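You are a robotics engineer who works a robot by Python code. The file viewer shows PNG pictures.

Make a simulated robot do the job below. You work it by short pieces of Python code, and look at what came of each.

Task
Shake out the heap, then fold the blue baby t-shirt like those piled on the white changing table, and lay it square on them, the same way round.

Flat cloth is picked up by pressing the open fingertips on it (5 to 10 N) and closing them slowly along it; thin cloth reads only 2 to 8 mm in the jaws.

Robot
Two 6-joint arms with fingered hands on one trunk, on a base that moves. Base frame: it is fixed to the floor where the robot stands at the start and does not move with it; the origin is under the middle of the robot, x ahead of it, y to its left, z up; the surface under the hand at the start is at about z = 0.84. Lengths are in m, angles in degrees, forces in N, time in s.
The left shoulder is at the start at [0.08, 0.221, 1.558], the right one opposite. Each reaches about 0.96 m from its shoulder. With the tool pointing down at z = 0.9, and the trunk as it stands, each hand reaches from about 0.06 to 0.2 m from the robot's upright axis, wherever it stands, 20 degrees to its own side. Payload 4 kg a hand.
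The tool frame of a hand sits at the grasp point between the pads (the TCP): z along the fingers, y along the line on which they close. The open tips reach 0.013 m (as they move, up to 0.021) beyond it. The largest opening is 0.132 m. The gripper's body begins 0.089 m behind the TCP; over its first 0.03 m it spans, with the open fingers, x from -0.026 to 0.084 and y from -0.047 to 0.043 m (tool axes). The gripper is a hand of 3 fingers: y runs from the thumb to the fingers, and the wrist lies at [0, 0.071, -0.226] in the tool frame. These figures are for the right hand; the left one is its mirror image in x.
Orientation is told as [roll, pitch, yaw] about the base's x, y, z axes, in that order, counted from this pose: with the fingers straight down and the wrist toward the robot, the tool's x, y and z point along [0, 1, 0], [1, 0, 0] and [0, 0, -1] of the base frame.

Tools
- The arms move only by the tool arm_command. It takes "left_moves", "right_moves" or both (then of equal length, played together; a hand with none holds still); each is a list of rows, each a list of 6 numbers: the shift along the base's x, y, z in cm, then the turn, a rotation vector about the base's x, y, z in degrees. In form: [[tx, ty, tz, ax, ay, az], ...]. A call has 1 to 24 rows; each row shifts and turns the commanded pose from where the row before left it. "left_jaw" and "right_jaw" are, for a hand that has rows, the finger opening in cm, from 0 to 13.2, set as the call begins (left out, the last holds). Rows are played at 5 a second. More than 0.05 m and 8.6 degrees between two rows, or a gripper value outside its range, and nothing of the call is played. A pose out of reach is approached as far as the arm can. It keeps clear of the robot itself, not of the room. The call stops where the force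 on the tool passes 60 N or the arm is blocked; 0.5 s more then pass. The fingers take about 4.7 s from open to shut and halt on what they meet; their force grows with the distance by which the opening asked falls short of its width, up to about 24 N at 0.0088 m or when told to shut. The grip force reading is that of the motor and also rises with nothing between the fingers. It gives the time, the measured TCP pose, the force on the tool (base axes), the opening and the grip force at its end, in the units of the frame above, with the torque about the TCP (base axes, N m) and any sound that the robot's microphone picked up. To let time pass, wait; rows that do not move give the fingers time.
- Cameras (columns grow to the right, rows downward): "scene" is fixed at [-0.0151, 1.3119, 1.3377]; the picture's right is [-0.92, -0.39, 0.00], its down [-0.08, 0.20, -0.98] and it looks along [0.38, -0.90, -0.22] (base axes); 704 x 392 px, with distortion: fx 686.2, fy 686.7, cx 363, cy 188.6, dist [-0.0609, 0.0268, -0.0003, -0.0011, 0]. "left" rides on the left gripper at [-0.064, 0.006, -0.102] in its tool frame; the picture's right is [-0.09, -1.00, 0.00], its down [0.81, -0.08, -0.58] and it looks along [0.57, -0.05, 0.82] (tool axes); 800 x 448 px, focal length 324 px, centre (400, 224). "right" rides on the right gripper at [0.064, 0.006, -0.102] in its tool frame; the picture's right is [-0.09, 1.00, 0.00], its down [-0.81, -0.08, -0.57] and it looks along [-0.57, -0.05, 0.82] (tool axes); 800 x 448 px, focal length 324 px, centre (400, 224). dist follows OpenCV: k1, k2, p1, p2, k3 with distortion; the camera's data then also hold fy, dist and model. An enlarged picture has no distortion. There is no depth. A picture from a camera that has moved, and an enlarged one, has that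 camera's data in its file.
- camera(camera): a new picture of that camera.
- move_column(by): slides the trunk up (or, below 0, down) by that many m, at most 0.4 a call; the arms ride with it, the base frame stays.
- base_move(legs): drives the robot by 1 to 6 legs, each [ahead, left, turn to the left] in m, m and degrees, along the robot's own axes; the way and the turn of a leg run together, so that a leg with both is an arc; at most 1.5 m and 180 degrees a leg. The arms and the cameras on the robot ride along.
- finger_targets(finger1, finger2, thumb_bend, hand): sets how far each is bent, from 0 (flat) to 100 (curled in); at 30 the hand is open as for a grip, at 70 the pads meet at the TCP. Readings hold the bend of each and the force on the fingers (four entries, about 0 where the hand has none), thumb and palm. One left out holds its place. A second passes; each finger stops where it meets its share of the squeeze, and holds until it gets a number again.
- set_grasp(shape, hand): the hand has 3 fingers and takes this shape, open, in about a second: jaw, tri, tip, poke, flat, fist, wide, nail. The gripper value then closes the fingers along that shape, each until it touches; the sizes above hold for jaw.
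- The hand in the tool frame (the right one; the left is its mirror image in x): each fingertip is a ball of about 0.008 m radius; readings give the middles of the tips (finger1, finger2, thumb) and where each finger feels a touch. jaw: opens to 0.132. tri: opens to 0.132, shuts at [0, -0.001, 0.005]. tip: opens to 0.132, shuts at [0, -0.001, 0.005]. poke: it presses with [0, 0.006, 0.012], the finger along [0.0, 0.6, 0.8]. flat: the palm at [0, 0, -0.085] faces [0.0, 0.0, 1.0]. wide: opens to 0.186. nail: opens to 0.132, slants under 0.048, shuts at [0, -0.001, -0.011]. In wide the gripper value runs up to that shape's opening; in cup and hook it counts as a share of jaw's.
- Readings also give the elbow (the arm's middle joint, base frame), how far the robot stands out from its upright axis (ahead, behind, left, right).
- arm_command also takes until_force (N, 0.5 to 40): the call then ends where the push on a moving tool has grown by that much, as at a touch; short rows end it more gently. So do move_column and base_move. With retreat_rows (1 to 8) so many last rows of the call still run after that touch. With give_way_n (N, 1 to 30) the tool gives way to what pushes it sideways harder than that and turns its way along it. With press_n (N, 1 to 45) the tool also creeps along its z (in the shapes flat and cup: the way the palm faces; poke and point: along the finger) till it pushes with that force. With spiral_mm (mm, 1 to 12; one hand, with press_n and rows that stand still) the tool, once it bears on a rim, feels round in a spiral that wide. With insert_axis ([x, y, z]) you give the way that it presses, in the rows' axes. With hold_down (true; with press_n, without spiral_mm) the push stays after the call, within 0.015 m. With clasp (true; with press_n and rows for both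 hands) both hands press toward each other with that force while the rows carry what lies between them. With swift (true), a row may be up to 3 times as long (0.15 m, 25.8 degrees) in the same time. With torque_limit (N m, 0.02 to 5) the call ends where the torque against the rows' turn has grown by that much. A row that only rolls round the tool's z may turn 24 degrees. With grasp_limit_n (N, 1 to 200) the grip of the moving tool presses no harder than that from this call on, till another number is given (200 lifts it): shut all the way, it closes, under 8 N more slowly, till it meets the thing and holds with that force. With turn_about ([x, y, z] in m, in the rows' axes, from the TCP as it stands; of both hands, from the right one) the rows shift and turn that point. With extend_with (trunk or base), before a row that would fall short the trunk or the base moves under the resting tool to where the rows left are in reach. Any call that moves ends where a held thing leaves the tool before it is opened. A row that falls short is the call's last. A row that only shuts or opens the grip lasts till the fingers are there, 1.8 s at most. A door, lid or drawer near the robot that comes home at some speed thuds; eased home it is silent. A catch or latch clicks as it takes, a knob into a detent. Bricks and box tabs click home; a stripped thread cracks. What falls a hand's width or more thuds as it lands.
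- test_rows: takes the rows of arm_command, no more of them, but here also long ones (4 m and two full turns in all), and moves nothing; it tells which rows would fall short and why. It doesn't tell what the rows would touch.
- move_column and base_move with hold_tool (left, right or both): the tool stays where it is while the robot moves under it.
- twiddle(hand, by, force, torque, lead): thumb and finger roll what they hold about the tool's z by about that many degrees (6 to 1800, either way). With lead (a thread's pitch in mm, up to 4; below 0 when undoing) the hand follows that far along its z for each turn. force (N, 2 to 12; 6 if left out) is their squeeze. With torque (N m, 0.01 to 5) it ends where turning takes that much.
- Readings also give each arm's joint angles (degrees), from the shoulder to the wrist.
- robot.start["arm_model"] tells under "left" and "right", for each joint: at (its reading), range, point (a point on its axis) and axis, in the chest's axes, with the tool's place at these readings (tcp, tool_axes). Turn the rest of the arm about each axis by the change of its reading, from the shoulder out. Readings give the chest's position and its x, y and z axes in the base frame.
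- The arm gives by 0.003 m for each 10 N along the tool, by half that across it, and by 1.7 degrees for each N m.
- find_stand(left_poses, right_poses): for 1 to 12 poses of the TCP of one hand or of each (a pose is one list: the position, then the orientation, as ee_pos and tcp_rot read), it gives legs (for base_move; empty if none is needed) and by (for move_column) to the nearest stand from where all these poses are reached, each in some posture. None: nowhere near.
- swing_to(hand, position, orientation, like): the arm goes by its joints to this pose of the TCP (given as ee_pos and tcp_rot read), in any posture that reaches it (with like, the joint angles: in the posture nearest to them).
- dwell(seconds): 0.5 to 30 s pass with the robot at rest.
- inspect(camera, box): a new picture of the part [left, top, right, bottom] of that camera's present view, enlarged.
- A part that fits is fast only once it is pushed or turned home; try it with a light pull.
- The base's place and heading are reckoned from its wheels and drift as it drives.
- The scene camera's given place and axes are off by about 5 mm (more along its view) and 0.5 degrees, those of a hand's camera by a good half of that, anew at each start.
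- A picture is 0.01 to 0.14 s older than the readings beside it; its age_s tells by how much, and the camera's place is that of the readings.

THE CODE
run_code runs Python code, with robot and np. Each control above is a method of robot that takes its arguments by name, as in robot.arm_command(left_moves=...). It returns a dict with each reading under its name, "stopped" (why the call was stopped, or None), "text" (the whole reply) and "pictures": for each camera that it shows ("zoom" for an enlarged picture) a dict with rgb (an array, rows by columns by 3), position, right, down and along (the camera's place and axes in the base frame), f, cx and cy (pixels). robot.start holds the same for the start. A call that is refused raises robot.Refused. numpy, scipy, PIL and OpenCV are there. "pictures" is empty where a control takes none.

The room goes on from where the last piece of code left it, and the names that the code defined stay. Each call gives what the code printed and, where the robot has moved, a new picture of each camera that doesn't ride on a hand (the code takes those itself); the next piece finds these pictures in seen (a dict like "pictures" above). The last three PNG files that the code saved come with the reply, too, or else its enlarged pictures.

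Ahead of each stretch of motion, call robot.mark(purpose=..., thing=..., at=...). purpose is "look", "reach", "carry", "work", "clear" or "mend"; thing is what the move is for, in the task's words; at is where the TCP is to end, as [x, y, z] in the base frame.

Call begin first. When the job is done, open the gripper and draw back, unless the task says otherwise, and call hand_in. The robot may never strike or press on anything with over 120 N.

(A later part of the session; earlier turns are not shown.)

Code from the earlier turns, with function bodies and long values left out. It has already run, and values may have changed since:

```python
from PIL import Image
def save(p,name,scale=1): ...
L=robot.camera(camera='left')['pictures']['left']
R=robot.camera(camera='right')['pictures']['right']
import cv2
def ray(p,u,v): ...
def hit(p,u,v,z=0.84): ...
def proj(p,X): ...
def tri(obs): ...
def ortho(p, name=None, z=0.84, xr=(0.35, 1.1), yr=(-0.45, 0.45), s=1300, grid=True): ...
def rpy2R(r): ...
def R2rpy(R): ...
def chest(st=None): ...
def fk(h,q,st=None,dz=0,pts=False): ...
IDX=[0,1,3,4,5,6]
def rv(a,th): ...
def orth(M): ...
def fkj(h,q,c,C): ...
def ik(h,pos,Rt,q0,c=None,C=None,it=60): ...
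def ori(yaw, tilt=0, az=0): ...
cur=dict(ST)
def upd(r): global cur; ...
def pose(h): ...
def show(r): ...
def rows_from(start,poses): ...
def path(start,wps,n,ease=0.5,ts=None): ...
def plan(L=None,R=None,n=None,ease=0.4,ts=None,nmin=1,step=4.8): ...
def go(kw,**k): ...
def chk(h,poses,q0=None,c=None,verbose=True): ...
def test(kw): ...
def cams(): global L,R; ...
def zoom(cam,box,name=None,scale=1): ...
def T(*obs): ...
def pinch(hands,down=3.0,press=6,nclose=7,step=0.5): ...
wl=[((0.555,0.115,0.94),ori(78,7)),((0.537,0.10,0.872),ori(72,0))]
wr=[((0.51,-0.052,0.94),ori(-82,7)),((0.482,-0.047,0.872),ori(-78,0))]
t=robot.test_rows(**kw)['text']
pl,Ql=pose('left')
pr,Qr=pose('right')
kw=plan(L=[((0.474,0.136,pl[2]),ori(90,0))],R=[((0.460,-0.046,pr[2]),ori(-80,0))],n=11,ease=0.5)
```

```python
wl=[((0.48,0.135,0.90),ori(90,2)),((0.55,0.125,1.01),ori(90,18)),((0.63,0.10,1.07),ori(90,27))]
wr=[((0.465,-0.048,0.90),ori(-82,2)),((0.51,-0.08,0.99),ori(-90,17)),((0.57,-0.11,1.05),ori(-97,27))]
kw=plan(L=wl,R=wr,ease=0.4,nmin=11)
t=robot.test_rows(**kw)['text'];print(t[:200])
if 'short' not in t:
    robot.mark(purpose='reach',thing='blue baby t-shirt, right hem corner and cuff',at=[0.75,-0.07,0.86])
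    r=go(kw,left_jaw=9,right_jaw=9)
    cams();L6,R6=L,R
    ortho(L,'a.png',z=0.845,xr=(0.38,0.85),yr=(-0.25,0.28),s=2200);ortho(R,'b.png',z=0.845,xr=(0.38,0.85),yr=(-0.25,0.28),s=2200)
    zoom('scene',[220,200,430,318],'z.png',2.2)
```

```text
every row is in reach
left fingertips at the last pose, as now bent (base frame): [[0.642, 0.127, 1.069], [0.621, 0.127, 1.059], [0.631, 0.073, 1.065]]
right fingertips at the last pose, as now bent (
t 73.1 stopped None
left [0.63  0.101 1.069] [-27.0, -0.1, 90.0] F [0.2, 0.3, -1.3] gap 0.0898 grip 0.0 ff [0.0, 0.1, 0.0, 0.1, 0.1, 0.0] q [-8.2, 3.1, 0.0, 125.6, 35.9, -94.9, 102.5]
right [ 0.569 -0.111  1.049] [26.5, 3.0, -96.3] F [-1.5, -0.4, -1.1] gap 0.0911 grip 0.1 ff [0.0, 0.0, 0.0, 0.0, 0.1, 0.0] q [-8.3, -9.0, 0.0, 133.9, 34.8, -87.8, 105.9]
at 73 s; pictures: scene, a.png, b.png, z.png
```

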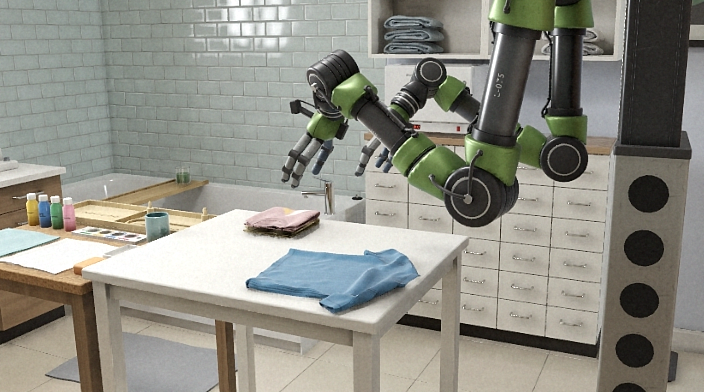

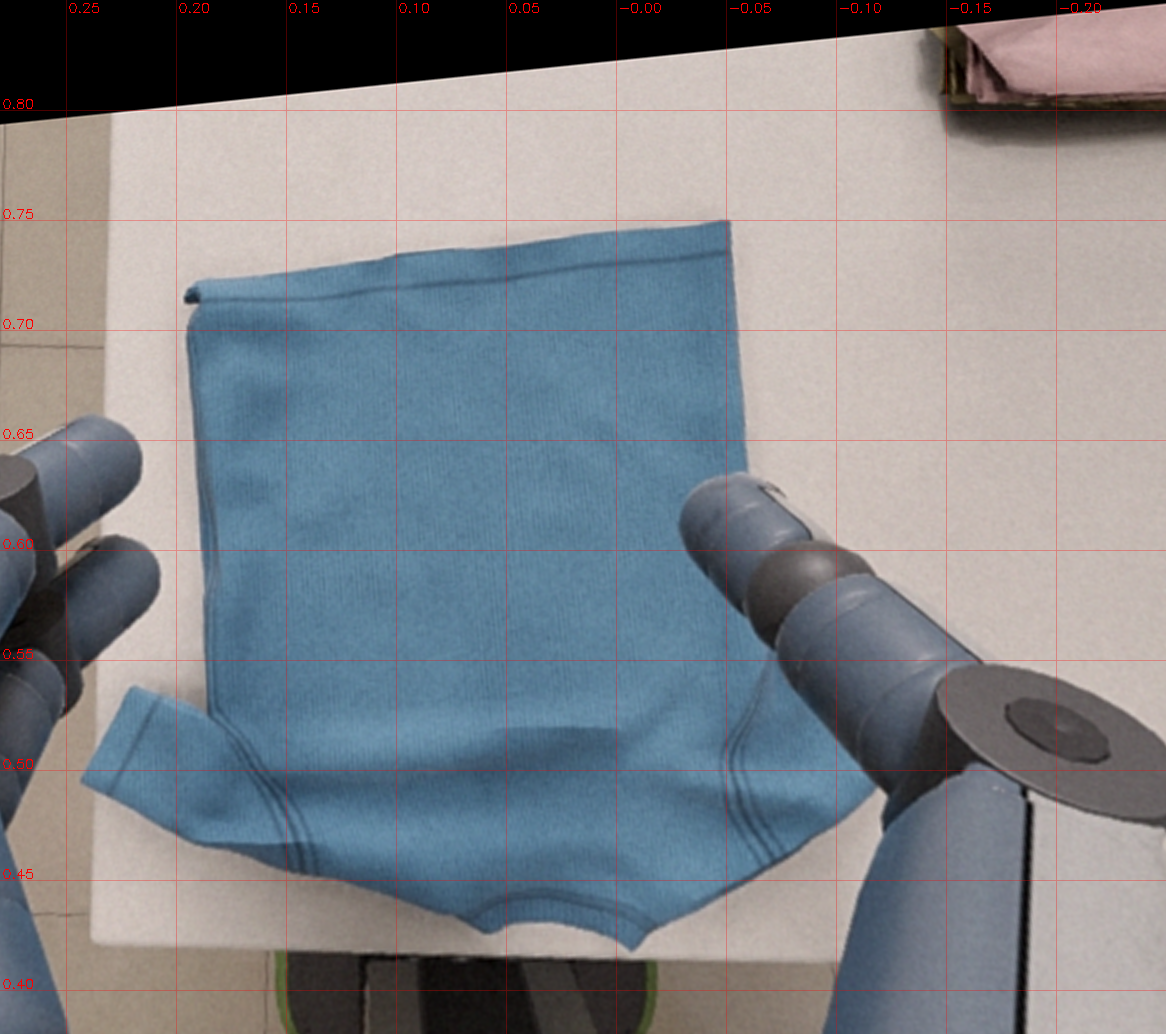

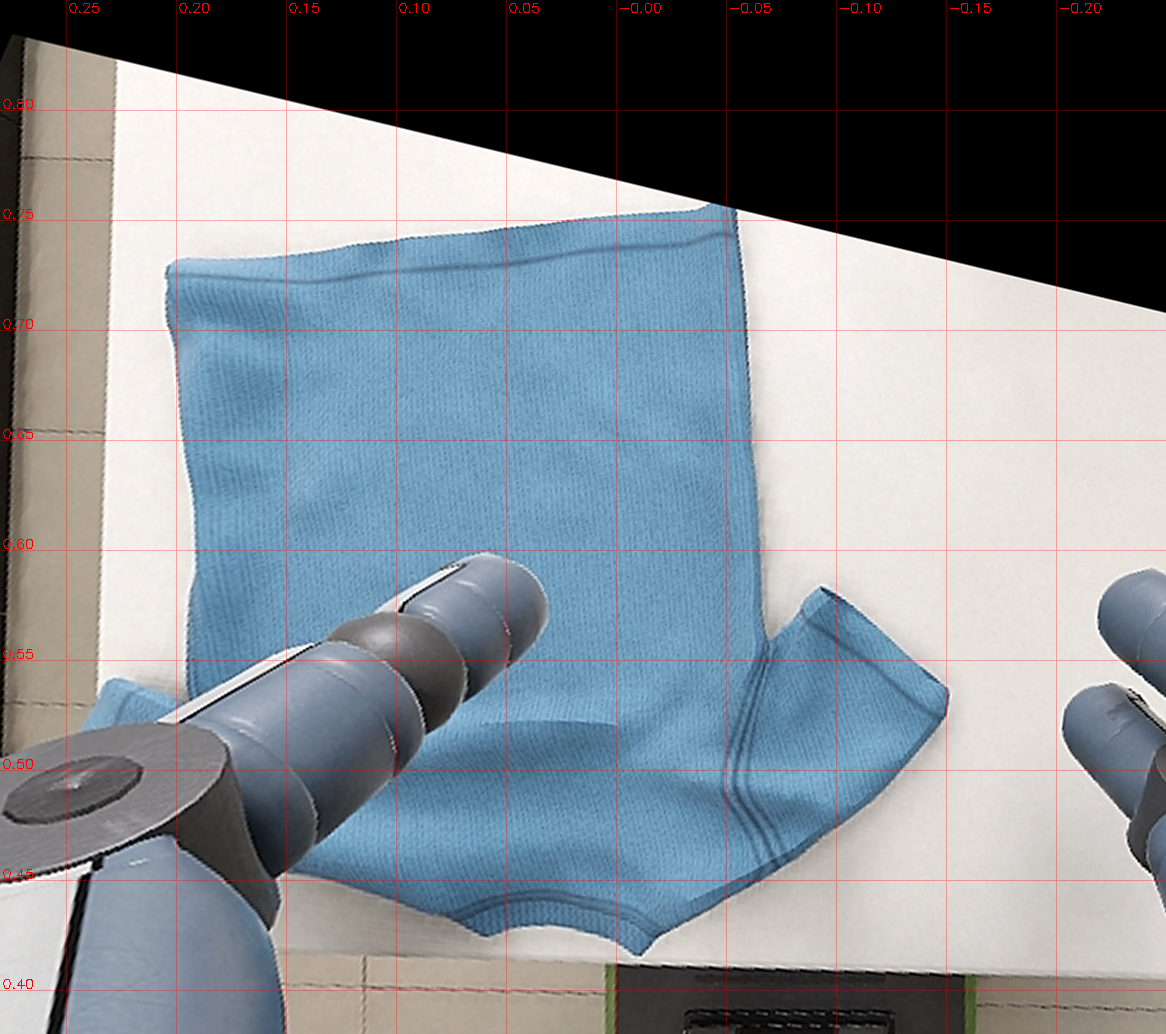

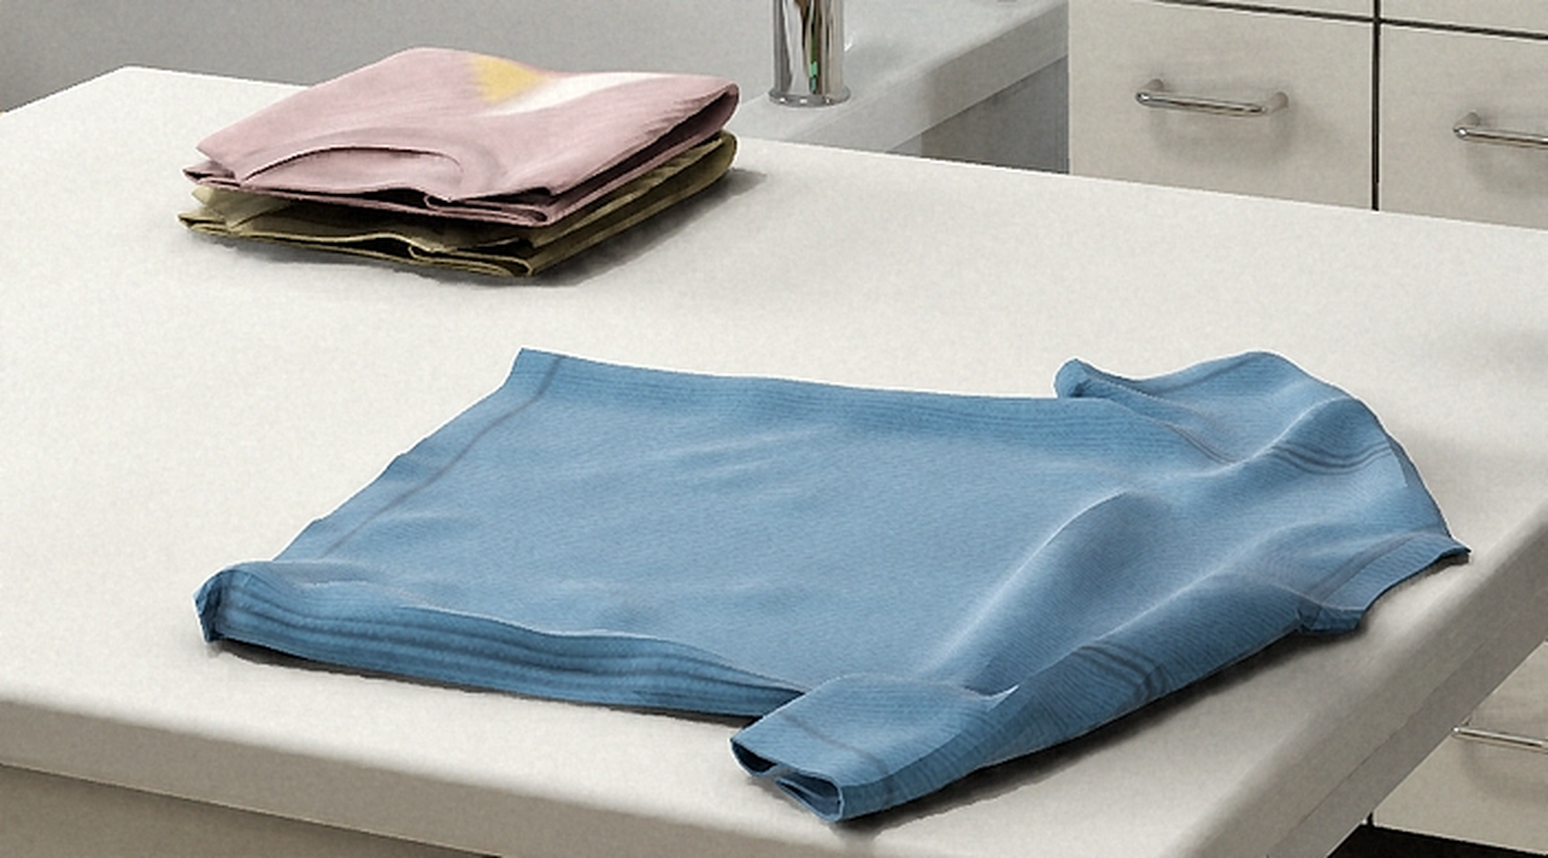

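```python
def dirv(a): return np.array([np.cos(np.radians(a)),np.sin(np.radians(a))])
def mirror(P,A,B):
    A=np.array(A);d=np.array(B)-A;d/=np.linalg.norm(d);w=np.array(P)-A;return A+2*(w@d)*d-w
def segd(a,b,c,d):
    t=np.linspace(0,1,15)[:,None];P=a+(b-a)*t;Q=c+(d-c)*t
    return np.linalg.norm(P[:,None]-Q[None],axis=2).min()
def caps(h,q,c):
    p,Q,J,P=fkj(h,q,c,orth(chest(cur)[1]));sx=1 if h=='right' else -1
    T=lambda v:p+Q@np.array(v)
    return [('upper',P[1],P[2],.05),('fore',P[2],P[4],.05),('wrist',P[4],T([0,0,-.13]),.048),('fing',T([0,0,-.11]),T([0,0,-.05]),.042),('tip',T([0,0,-.05]),T([0,0,-.01]),.025),('cam',T([0,0,-.11]),T([sx*.066,0,-.108]),.02)]
def both(PL,PR,dz=0,ql=None,qr=None,verbose=True):
    c=np.array(cur['chest position'])+[0,0,dz]
    ql=np.array(ql if ql is not None else cur['left_joint angles'],float);qr=np.array(qr if qr is not None else cur['right_joint angles'],float)
    for (pl,Ql),(pr,Qr) in zip(PL,PR):
        ql,el=ik('left',np.array(pl),Ql,ql,c,chest(cur)[1]);qr,er=ik('right',np.array(pr),Qr,qr,c,chest(cur)[1])
        best=min((segd(a[1],a[2],b[1],b[2])-a[3]-b[3],a[0],b[0]) for a in caps('left',ql,c) for b in caps('right',qr,c))
        if verbose: print(np.round(pl,3),np.round(ql[IDX]).astype(int),'%.1f'%el,'|',np.round(pr,3),np.round(qr[IDX]).astype(int),'%.1f'%er,'| clear %.3f %s-%s'%best)
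    return ql,qr
def arc(C,E,z0,z1,k,yaw0,yaw1,ths,tilt=0,az=0):
    C=np.array(C);E=np.array(E);rho=np.linalg.norm(E-C)/2;out=[]
    for th in ths:
        f=(1-np.cos(np.radians(th)))/2
        out.append((np.r_[C+(E-C)*f,z0+(z1-z0)*f+k*rho*np.sin(np.radians(th))],ori(yaw0+(yaw1-yaw0)*th/180,tilt,az)))
    return out
FA,FB=(0.435,-0.050),(0.745,0.004)
Ch=np.array([0.726,-0.0345]);Cc=np.array([0.534,-0.105])+0.009*dirv(-65)
Eh,Ec=mirror(Ch,FA,FB),mirror(Cc,FA,FB);print(Ch,Eh,Cc,Ec)
for dz in (0,-0.05):
    print(dz)
    both([((0.728,-0.053,0.855),ori(96))]+arc(Ch,Eh,0.856,0.867,0.9,96,104,[0,45,90,135,180]),[((0.5455,-0.13,0.855),ori(-65))]+arc(Cc,Ec,0.856,0.867,0.9,-65,-95,[0,45,90,135,180]),dz)
```

```text
[ 0.726 -0.035] [0.714 0.034] [ 0.538 -0.113] [0.51  0.044]
0
[ 0.728 -0.053  0.855] [-21  36  44  39 -65 104] 0.0 | [ 0.546 -0.13   0.855] [  -4    3   93   39 -108   77] 0.0 | clear 0.066 wrist-cam
[ 0.726 -0.034  0.856] [-19  34  48  39 -68 104] 0.0 | [ 0.538 -0.113  0.856] [  -6    2   94   39 -106   79] 0.0 | clear 0.072 wrist-cam
[ 0.724 -0.024  0.88 ] [-18  31  57  37 -72 109] 0.0 | [ 0.534 -0.09   0.908] [ -10    1  104   42 -106   94] 0.0 | clear 0.068 wrist-cam
[ 0.72  -0.     0.893] [-16  28  64  37 -75 112] 0.0 | [ 0.524 -0.034  0.933] [-18   1 108  40 -99 108] 0.0 | clear 0.065 wrist-cam
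[0.716 0.024 0.887] [-14  26  67  37 -76 112] 0.0 | [0.514 0.021 0.916] [-27   1 105  36 -87 119] 0.0 | clear 0.041 fore-wrist
[0.714 0.034 0.867] [-13  25  64  37 -73 111] 0.0 | [0.51  0.044 0.867] [-31   0  98  33 -74 123] 0.0 | clear 0.050 fore-wrist
-0.05
[ 0.728 -0.053  0.855] [-21  33  57  37 -73 111] 0.0 | [ 0.546 -0.13   0.855] [  -4    3  101   41 -114   83] 0.0 | clear 0.066 wrist-cam
[ 0.726 -0.034  0.856] [-19  32  60  37 -76 111] 0.0 | [ 0.538 -0.113  0.856] [  -6    2  102   41 -113   85] 0.0 | clear 0.072 wrist-cam
[ 0.724 -0.024  0.88 ] [-18  30  66  36 -79 115] 0.0 | [ 0.534 -0.09   0.908] [ -10    2  110   44 -112   99] 0.0 | clear 0.068 wrist-cam
[ 0.72  -0.     0.893] [-16  28  72  36 -82 117] 0.0 | [ 0.524 -0.034  0.933] [ -18    3  114   41 -106  114] 0.0 | clear 0.059 fore-wrist
[0.716 0.024 0.887] [-14  26  75  36 -82 117] 0.0 | [0.514 0.021 0.916] [-27   2 112  36 -94 124] 0.0 | clear 0.029 fore-wrist
[0.714 0.034 0.867] [-13  24  73  36 -79 116] 0.0 | [0.51  0.044 0.867] [-31   1 105  32 -81 128] 0.0 | clear 0.035 fore-wrist
at 73 s; pictures: none, as the robot has not moved
```

```python
wl=[((0.705,-0.02,0.96),ori(94,10)),((0.728,-0.0526,0.882),ori(96,0))]
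wr=[((0.552,-0.127,0.95),ori(-80,9)),((0.5455,-0.130,0.885),ori(-68,0))]
kw=plan(L=wl,R=wr,ease=0.5,nmin=12)
t=robot.test_rows(**kw)['text'];print(t[:200])
def local(p,h,name,z=0.846,w=0.09,s=5000,marks=()):
    P,Q=pose(h);xr=(P[0]-w,P[0]+w*0.8);yr=(P[1]-w*1.2,P[1]+w*1.2)
    im=ortho(p,None,z=z,xr=xr,yr=yr,s=s)
    px=lambda X:(int((yr[1]-X[1])*s),int((xr[1]-X[0])*s))
    for f in cur[h+'_fingertips']: cv2.circle(im,px(P+Q@np.array(f)),int(0.008*s),(255,255,0),1)
    for m in marks: cv2.drawMarker(im,px(m),(0,255,0),0,20,1)
    Image.fromarray(im).save(name)
if 'short' not in t:
    r=go(kw,left_jaw=3.6,right_jaw=3.6)
    cams();local(L,'left','a.png');local(R,'right','b.png',z=0.85)
```

```text
every row is in reach
left fingertips at the last pose, as now bent (base frame): [[0.734, 0.002, 0.876], [0.71, 0.0, 0.876], [0.733, -0.106, 0.878]]
right fingertips at the last pose, as now bent (ba
t 76.1 stopped None
left [ 0.728 -0.053  0.882] [0.2, 0.1, 96.1] F [0.2, -0.2, 0.2] gap 0.0362 grip 0.1 ff [0.0, 0.0, 0.0, 0.0, 0.0, 0.0] q [-20.6, 32.9, 0.0, 54.1, 37.6, -70.8, 109.2]
right [ 0.545 -0.13   0.884] [0.1, 0.0, -68.0] F [0.0, 0.0, 0.4] gap 0.0366 grip 0.1 ff [0.1, 0.0, 0.0, 0.0, 0.0, 0.1] q [-3.8, 1.3, 0.0, 99.4, 40.4, -109.7, 82.7]
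at 76 s; pictures: scene, a.png, b.png
```

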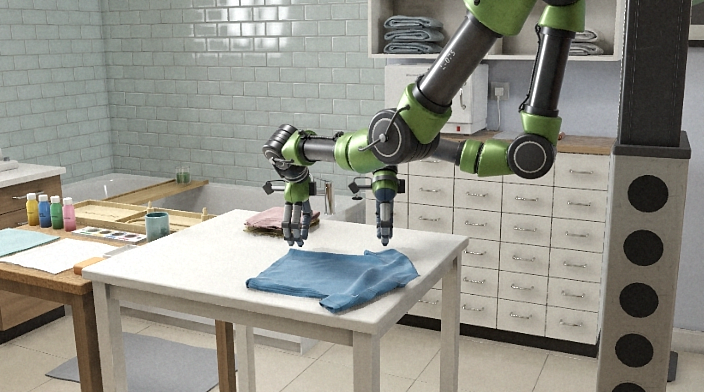

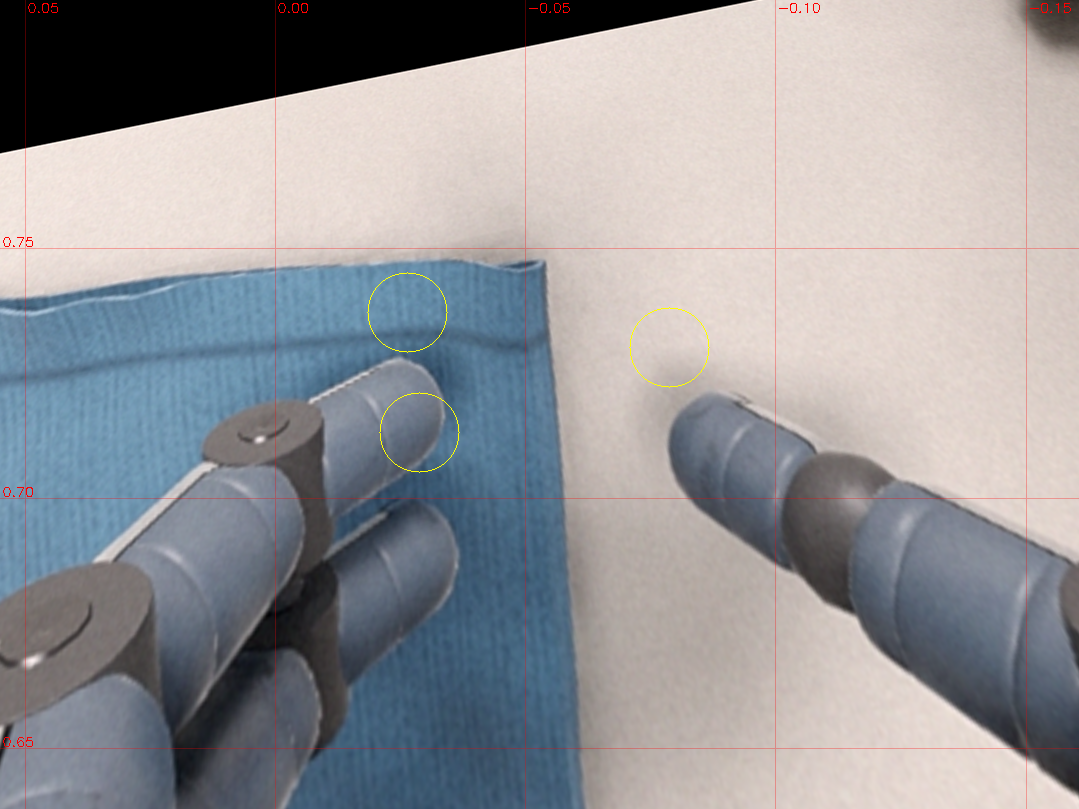

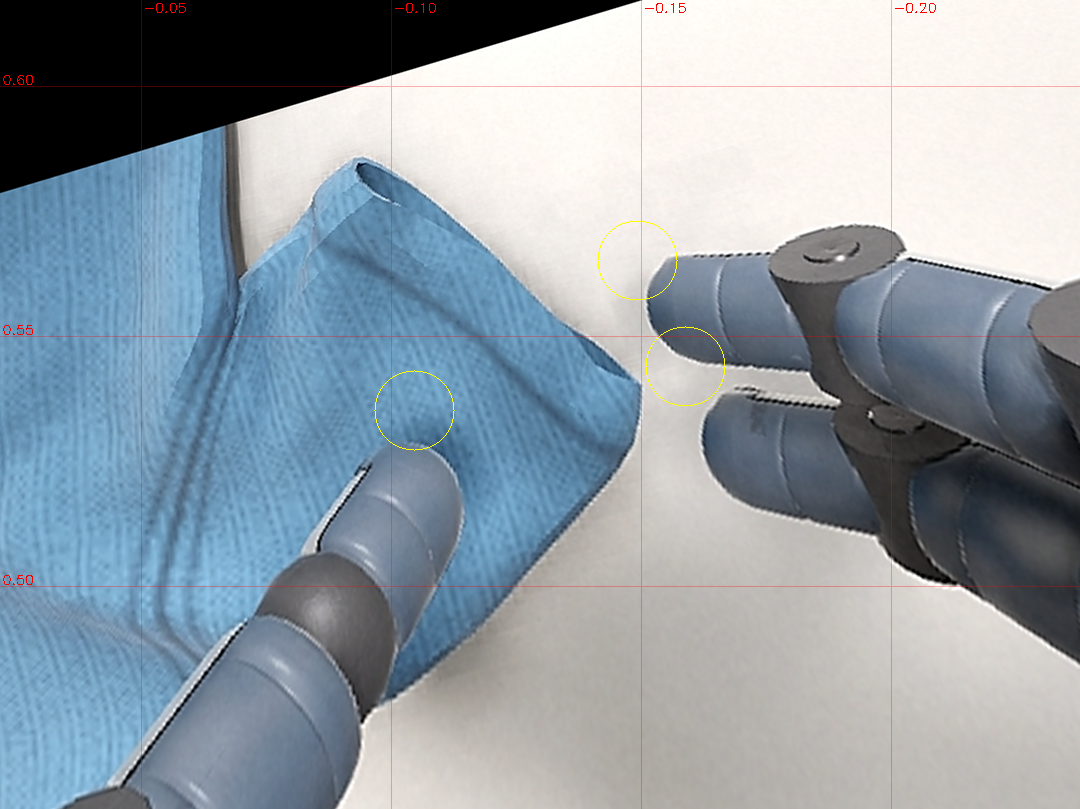

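```python
def touch(spec,zt=0.858,press=5.5):
    # spec: hand -> (x,y) ; go down to just over the cloth, then press
    kw=plan(**{('L' if h=='left' else 'R'):[((xy[0],xy[1],zt+0.002),pose(h)[1])] for h,xy in spec.items()},n=4,ease=0.4)
    for k in kw: kw[k]+= [[0,0,-0.3,0,0,0]]*3
    go(kw,until_force=4)
    return go({h+'_moves':[[0,0,0,0,0,0]]*3 for h in spec},press_n=press)
def shut(spec,press=5.5,n=6):
    # spec: hand -> shift (x,y) in m while the fingers close
    kw={h+'_moves':[[100*s[0]/n,100*s[1]/n,0,0,0,0]]*n+[[0,0,0,0,0,0]]*2 for h,s in spec.items()}
    r=go(kw,press_n=press,**{h+'_jaw':0 for h in spec})
    for h in spec: print(h,r[h+'_fingertips'])
    return r
touch({'left':(0.727,-0.0526),'right':(0.547,-0.134)})
shut({'left':0.017*dirv(96),'right':-0.016*dirv(-68)})
cams();save(L,'l.png',1.2);save(R,'r.png',1.2)
zoom('scene',[220,200,430,318],'z.png',2.2);
```

```text
t 78.3 stopped stopped in row 7 (left hand): the force on the tool changed by as much as was asked; the commanded pose now lies on the row's line, as far along as the tool got
left [ 0.728 -0.053  0.857] [0.1, 0.0, 96.2] F [-0.1, -0.8, 2.3] gap 0.0355 grip 0.0 ff [0.1, 0.0, 0.0, 0.1, 0.0, 0.0] q [-20.7, 34.1, 0.0, 47.7, 38.6, -66.6, 105.8]
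right [ 0.547 -0.135  0.856] [0.1, 0.1, -68.0] F [0.2, 0.3, 1.3] gap 0.0367 grip 0.0 ff [0.0, 0.0, 0.1, 0.0, 0.0, 0.0] q [-3.0, 1.4, 0.0, 94.5, 39.4, -106.5, 78.9]
t 79.6 stopped None
left [ 0.728 -0.053  0.856] [0.0, -0.1, 96.1] F [1.0, -0.2, 4.5] gap 0.0359 grip 0.1 ff [0.0, 0.0, 0.0, 0.1, 0.1, 0.0] q [-20.6, 34.3, 0.0, 47.2, 38.7, -66.4, 105.6]
right [ 0.547 -0.134  0.855] [0.1, 0.3, -67.9] F [-1.5, -0.4, 6.8] gap 0.0364 grip 0.0 ff [0.1, 0.0, 0.0, 0.0, 0.0, 0.0] q [-3.0, 1.6, 0.0, 94.0, 39.6, -106.5, 78.7]
t 81.8 stopped None
left [ 0.726 -0.035  0.856] [0.0, 0.1, 96.2] F [-0.8, 0.8, 6.8] gap 0.0 grip 24.2 ff [0.1, 0.1, 0.0, 0.0, 0.0, 0.1] q [-19.0, 32.5, 0.0, 50.3, 38.8, -68.3, 105.1]
right [ 0.541 -0.118  0.855] [0.2, 0.1, -68.0] F [-0.4, 1.1, 5.4] gap 0.0 grip 24.2 ff [0.1, 0.1, 0.0, 0.0, 0.1, 0.0] q [-5.3, 0.8, 0.0, 95.0, 39.8, -104.9, 80.6]
left [[-0.0119, 0.0041, 0.0047], [0.0118, 0.0052, 0.0056], [0.0002, -0.0074, 0.006]]
right [[0.0123, 0.0022, 0.0055], [-0.0122, 0.0037, 0.0049], [0.0006, -0.0088, 0.0038]]
at 82 s; pictures: scene, l.png, r.png, z.png
```

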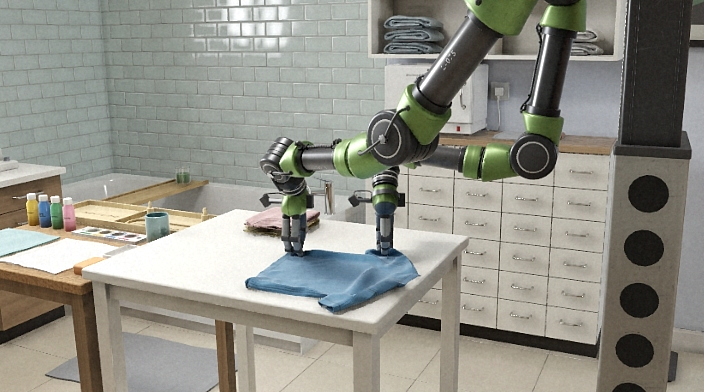

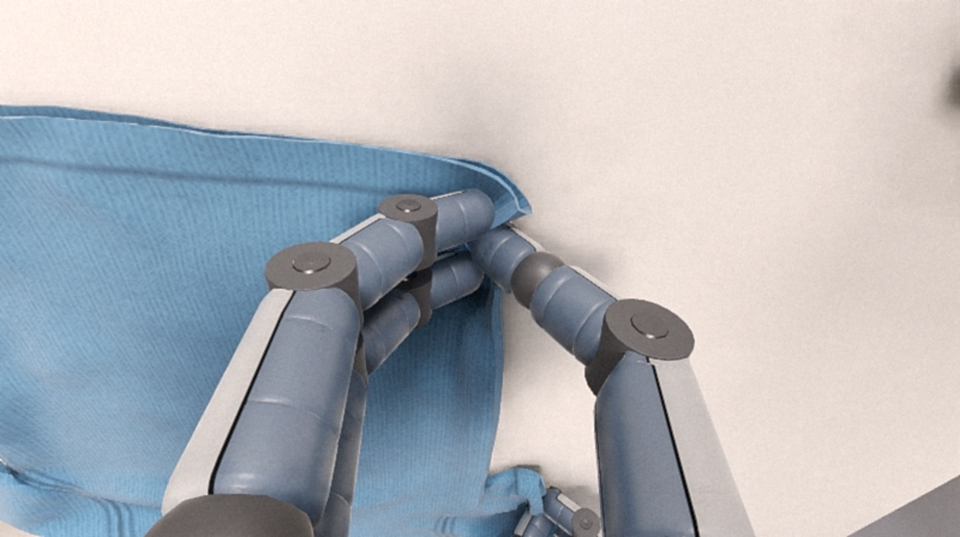

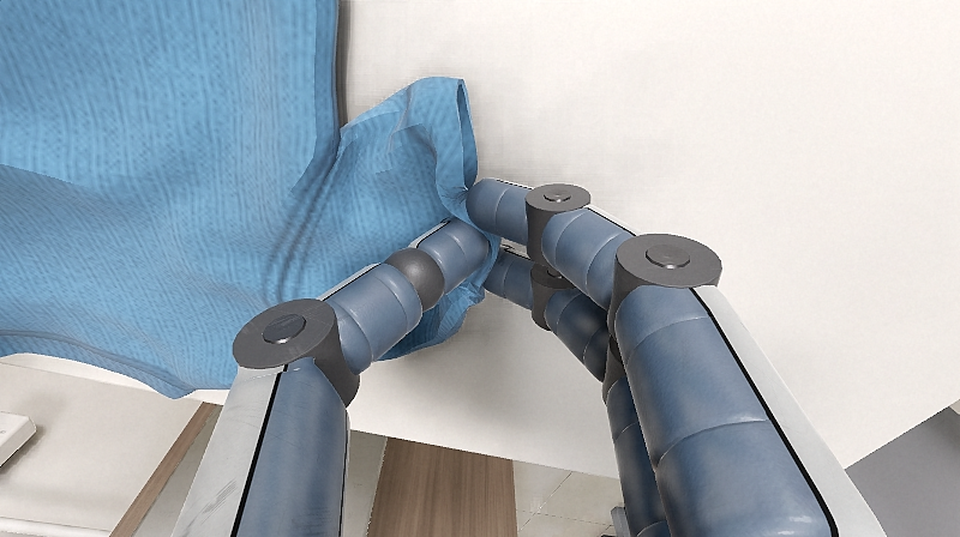

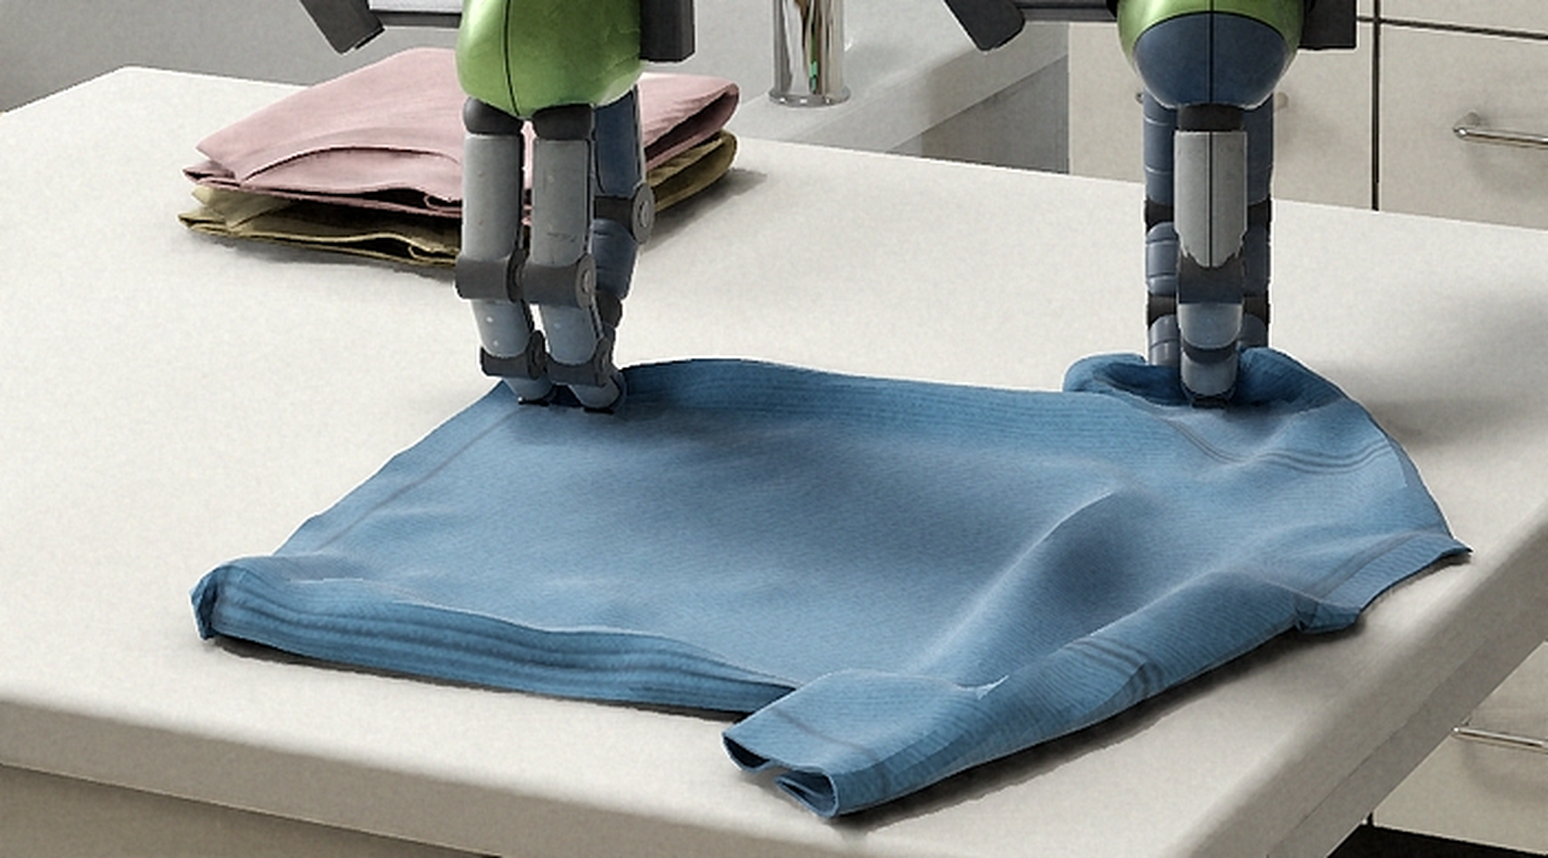

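```python
zoom('left',[330,120,490,260],'a.png',1.6);local(L,'left','b.png');zoom('scene',[275,235,325,265],'c.png',1.5);
```

```text
at 82 s; pictures: a.png, b.png, c.png
```

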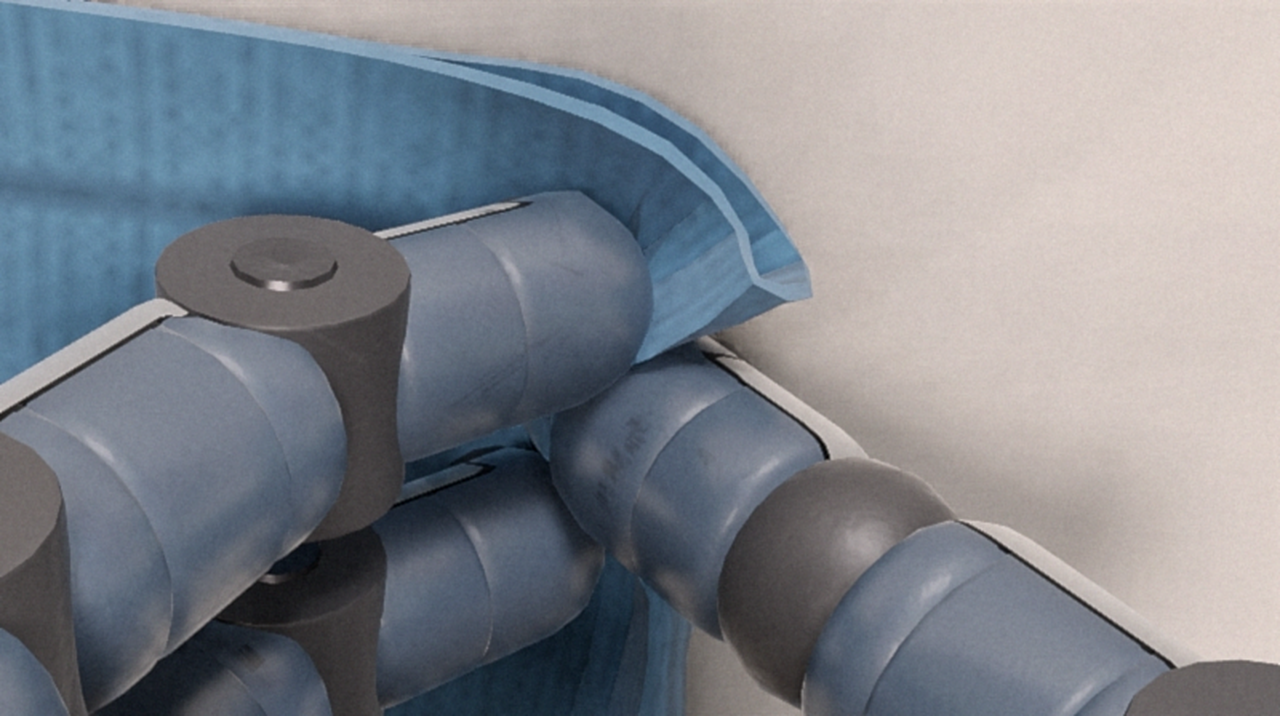

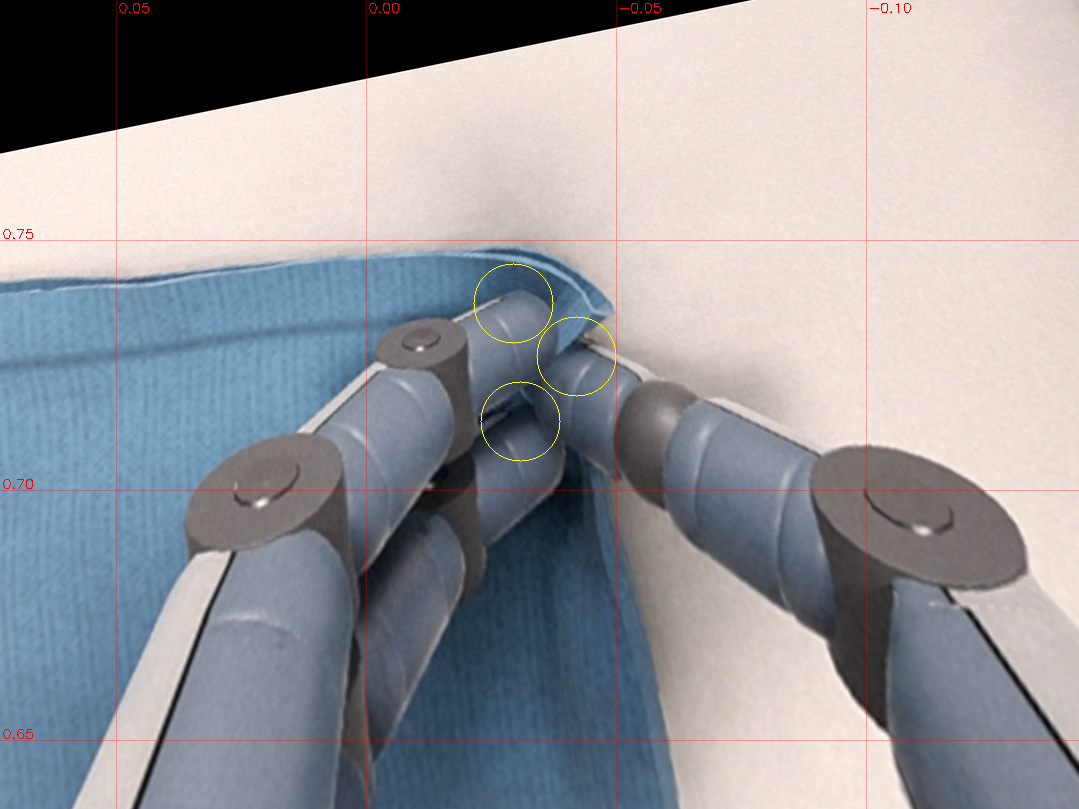

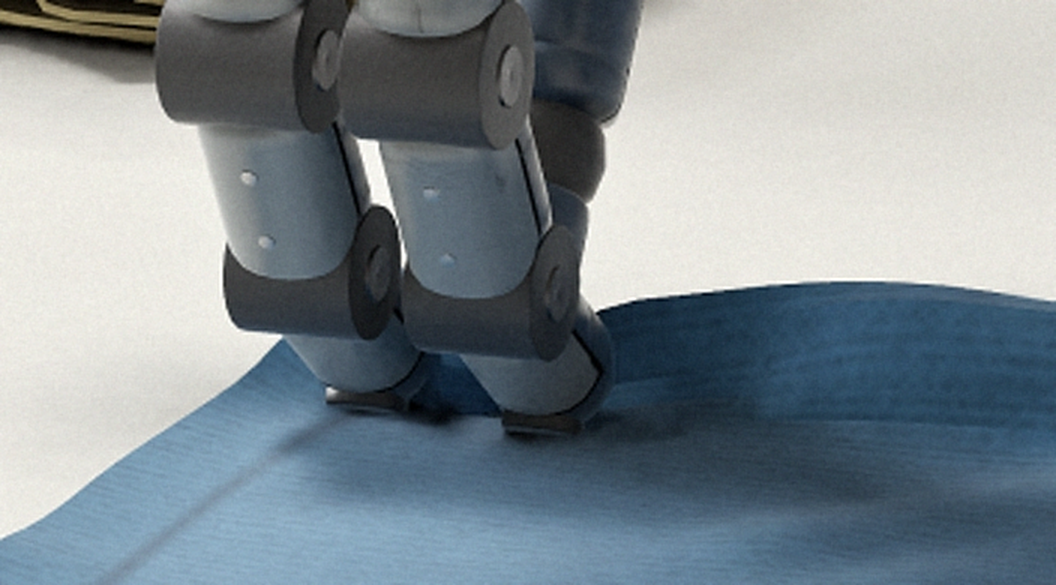

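```python
Ch=pose('left')[0][:2];Cc=pose('right')[0][:2]
FA,FB=(0.435,-0.051),(0.745,0.001)
Eh,Ec=mirror(Ch+[0,-0.004],FA,FB),mirror(Cc,FA,FB);print(Eh,Ec)
robot.mark(purpose='work',thing='blue baby t-shirt: fold the right side in',at=[float(Ec[0]),float(Ec[1]),0.867])
ths=[25,50,75]
kw=plan(L=arc(Ch,Eh,0.857,0.867,1.0,96,102,ths),R=arc(Cc,Ec,0.857,0.869,0.92,-68,-92,ths),n=7,ease=0.3)
r=go(kw)
cams();save(L,'l.png',1.2);save(R,'r.png',1.2)
zoom('scene',[220,200,430,318],'z.png',2.2);
```

```text
[0.714 0.032] [0.513 0.047]
t 84.1 stopped None
left [ 0.721 -0.01   0.891] [0.3, 0.1, 98.3] F [0.6, -0.4, 0.1] gap 0.0 grip 24.1 ff [0.1, 0.0, 0.0, 0.0, 0.0, 0.1] q [-16.9, 28.1, 0.0, 63.5, 37.1, -75.5, 110.8]
right [ 0.531 -0.058  0.934] [-0.4, 0.1, -78.0] F [-0.4, -0.1, -0.5] gap 0.0 grip 24.2 ff [0.1, 0.0, 0.1, 0.0, 0.0, 0.0] q [-14.5, 0.5, 0.0, 108.7, 41.3, -103.2, 104.6]
at 87 s; pictures: scene, l.png, r.png, z.png
```

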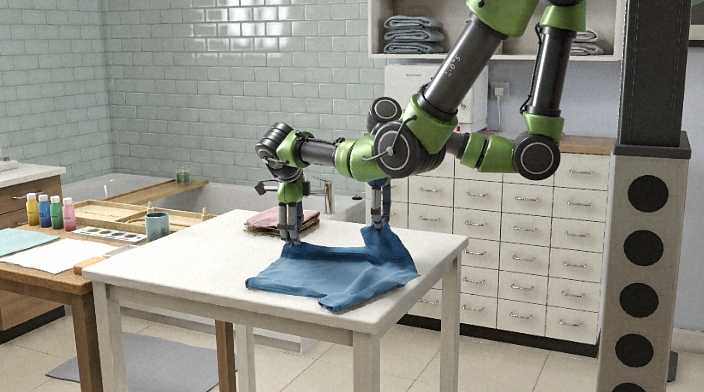

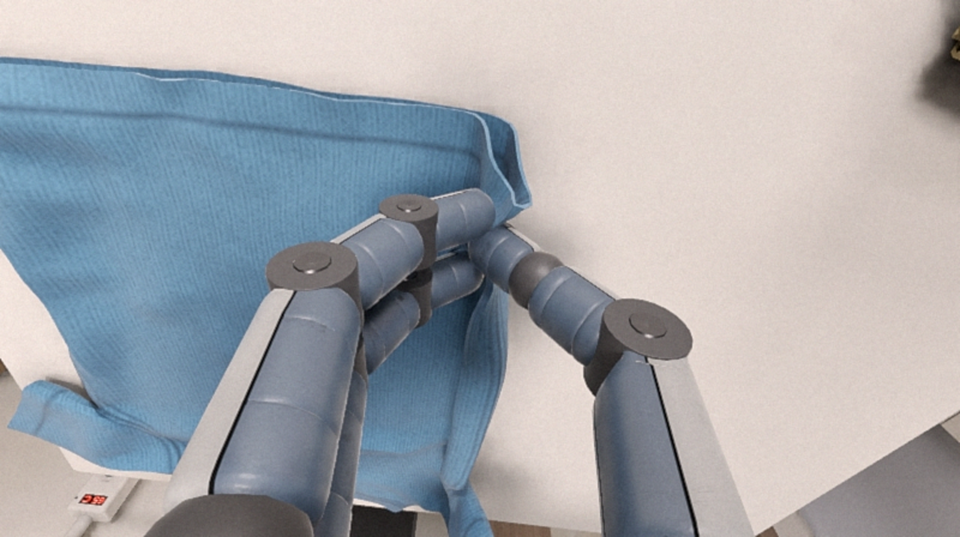

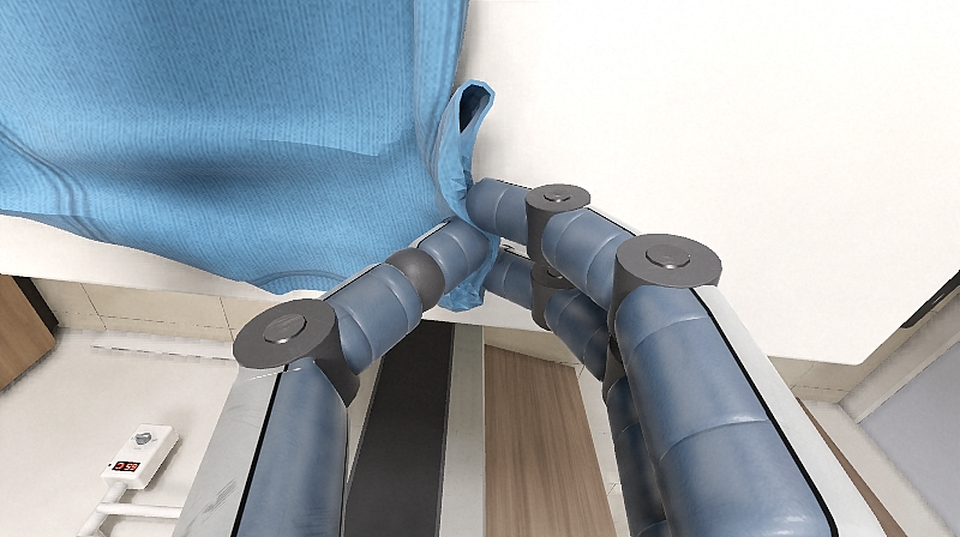

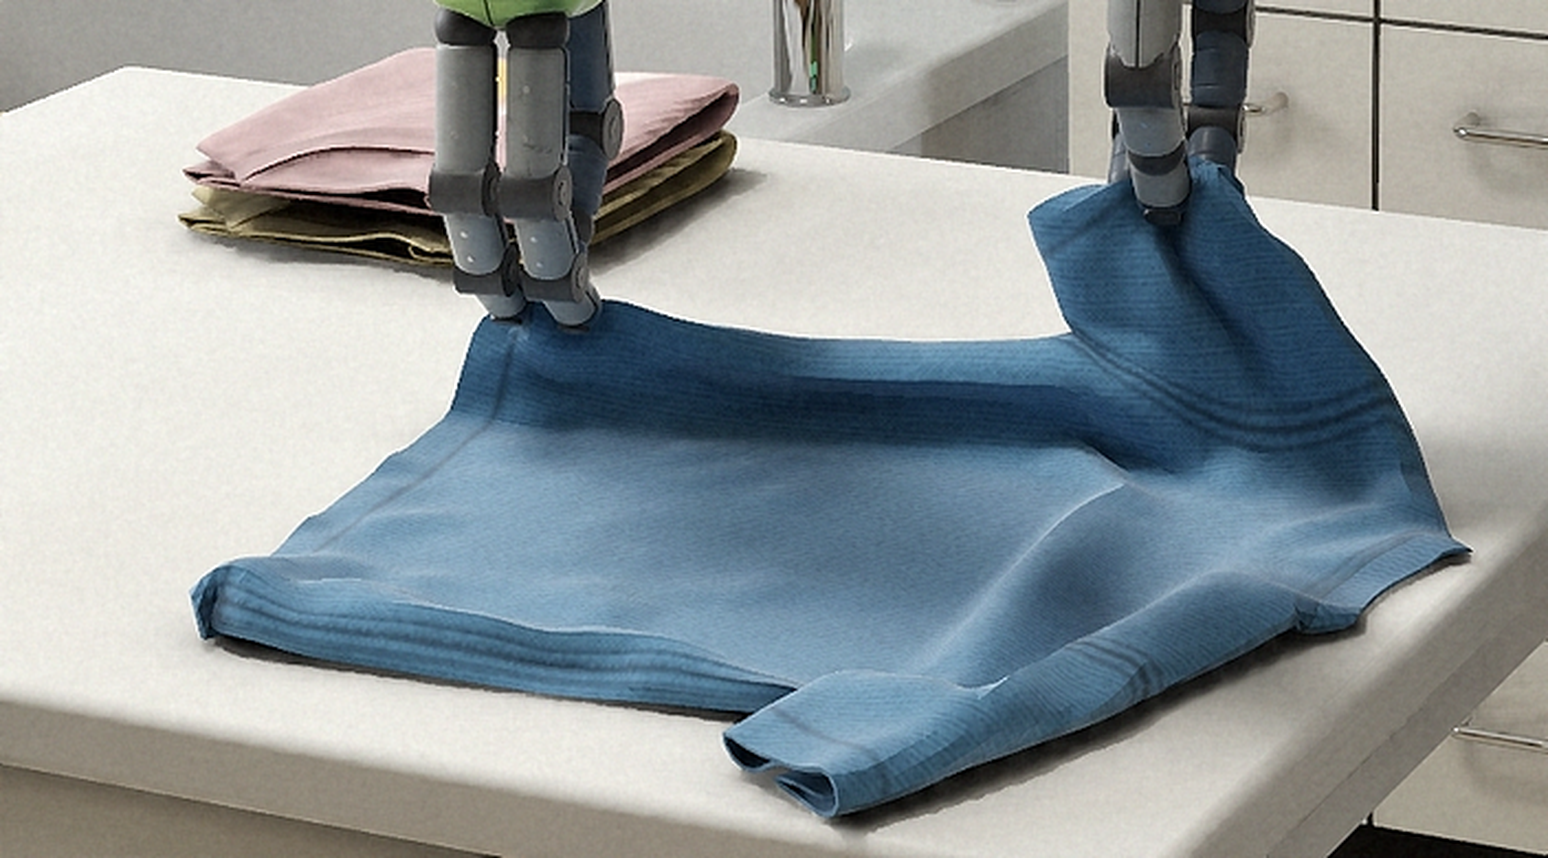

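```python
Eh=np.array([0.714,0.040]);Ec=np.array([0.514,0.050])
ths=[100,125,150,180]
kw=plan(L=arc(Ch,Eh,0.857,0.866,0.95,96,102,ths),R=arc(Cc,Ec,0.857,0.872,0.88,-68,-92,ths),n=10,ease=0.5)
r=go(kw)
cams();save(L,'l.png',1.2);save(R,'r.png',1.2)
zoom('scene',[220,200,430,318],'z.png',2.2);
```

```text
t 90.3 stopped None
left [0.714 0.04  0.866] [-0.2, 0.0, 102.0] F [0.0, 0.2, -0.2] gap 0.0 grip 23.9 ff [0.0, 0.0, 0.0, 0.1, 0.0, 0.0] q [-12.2, 23.8, 0.0, 66.1, 37.4, -74.4, 108.8]
right [0.514 0.05  0.872] [0.2, -0.2, -91.9] F [-0.1, 0.1, 0.0] gap 0.0 grip 23.7 ff [0.0, 0.0, 0.0, 0.0, 0.1, 0.0] q [-31.5, 0.5, 0.0, 98.3, 33.1, -76.4, 121.9]
at 90 s; pictures: scene, l.png, r.png, z.png
```

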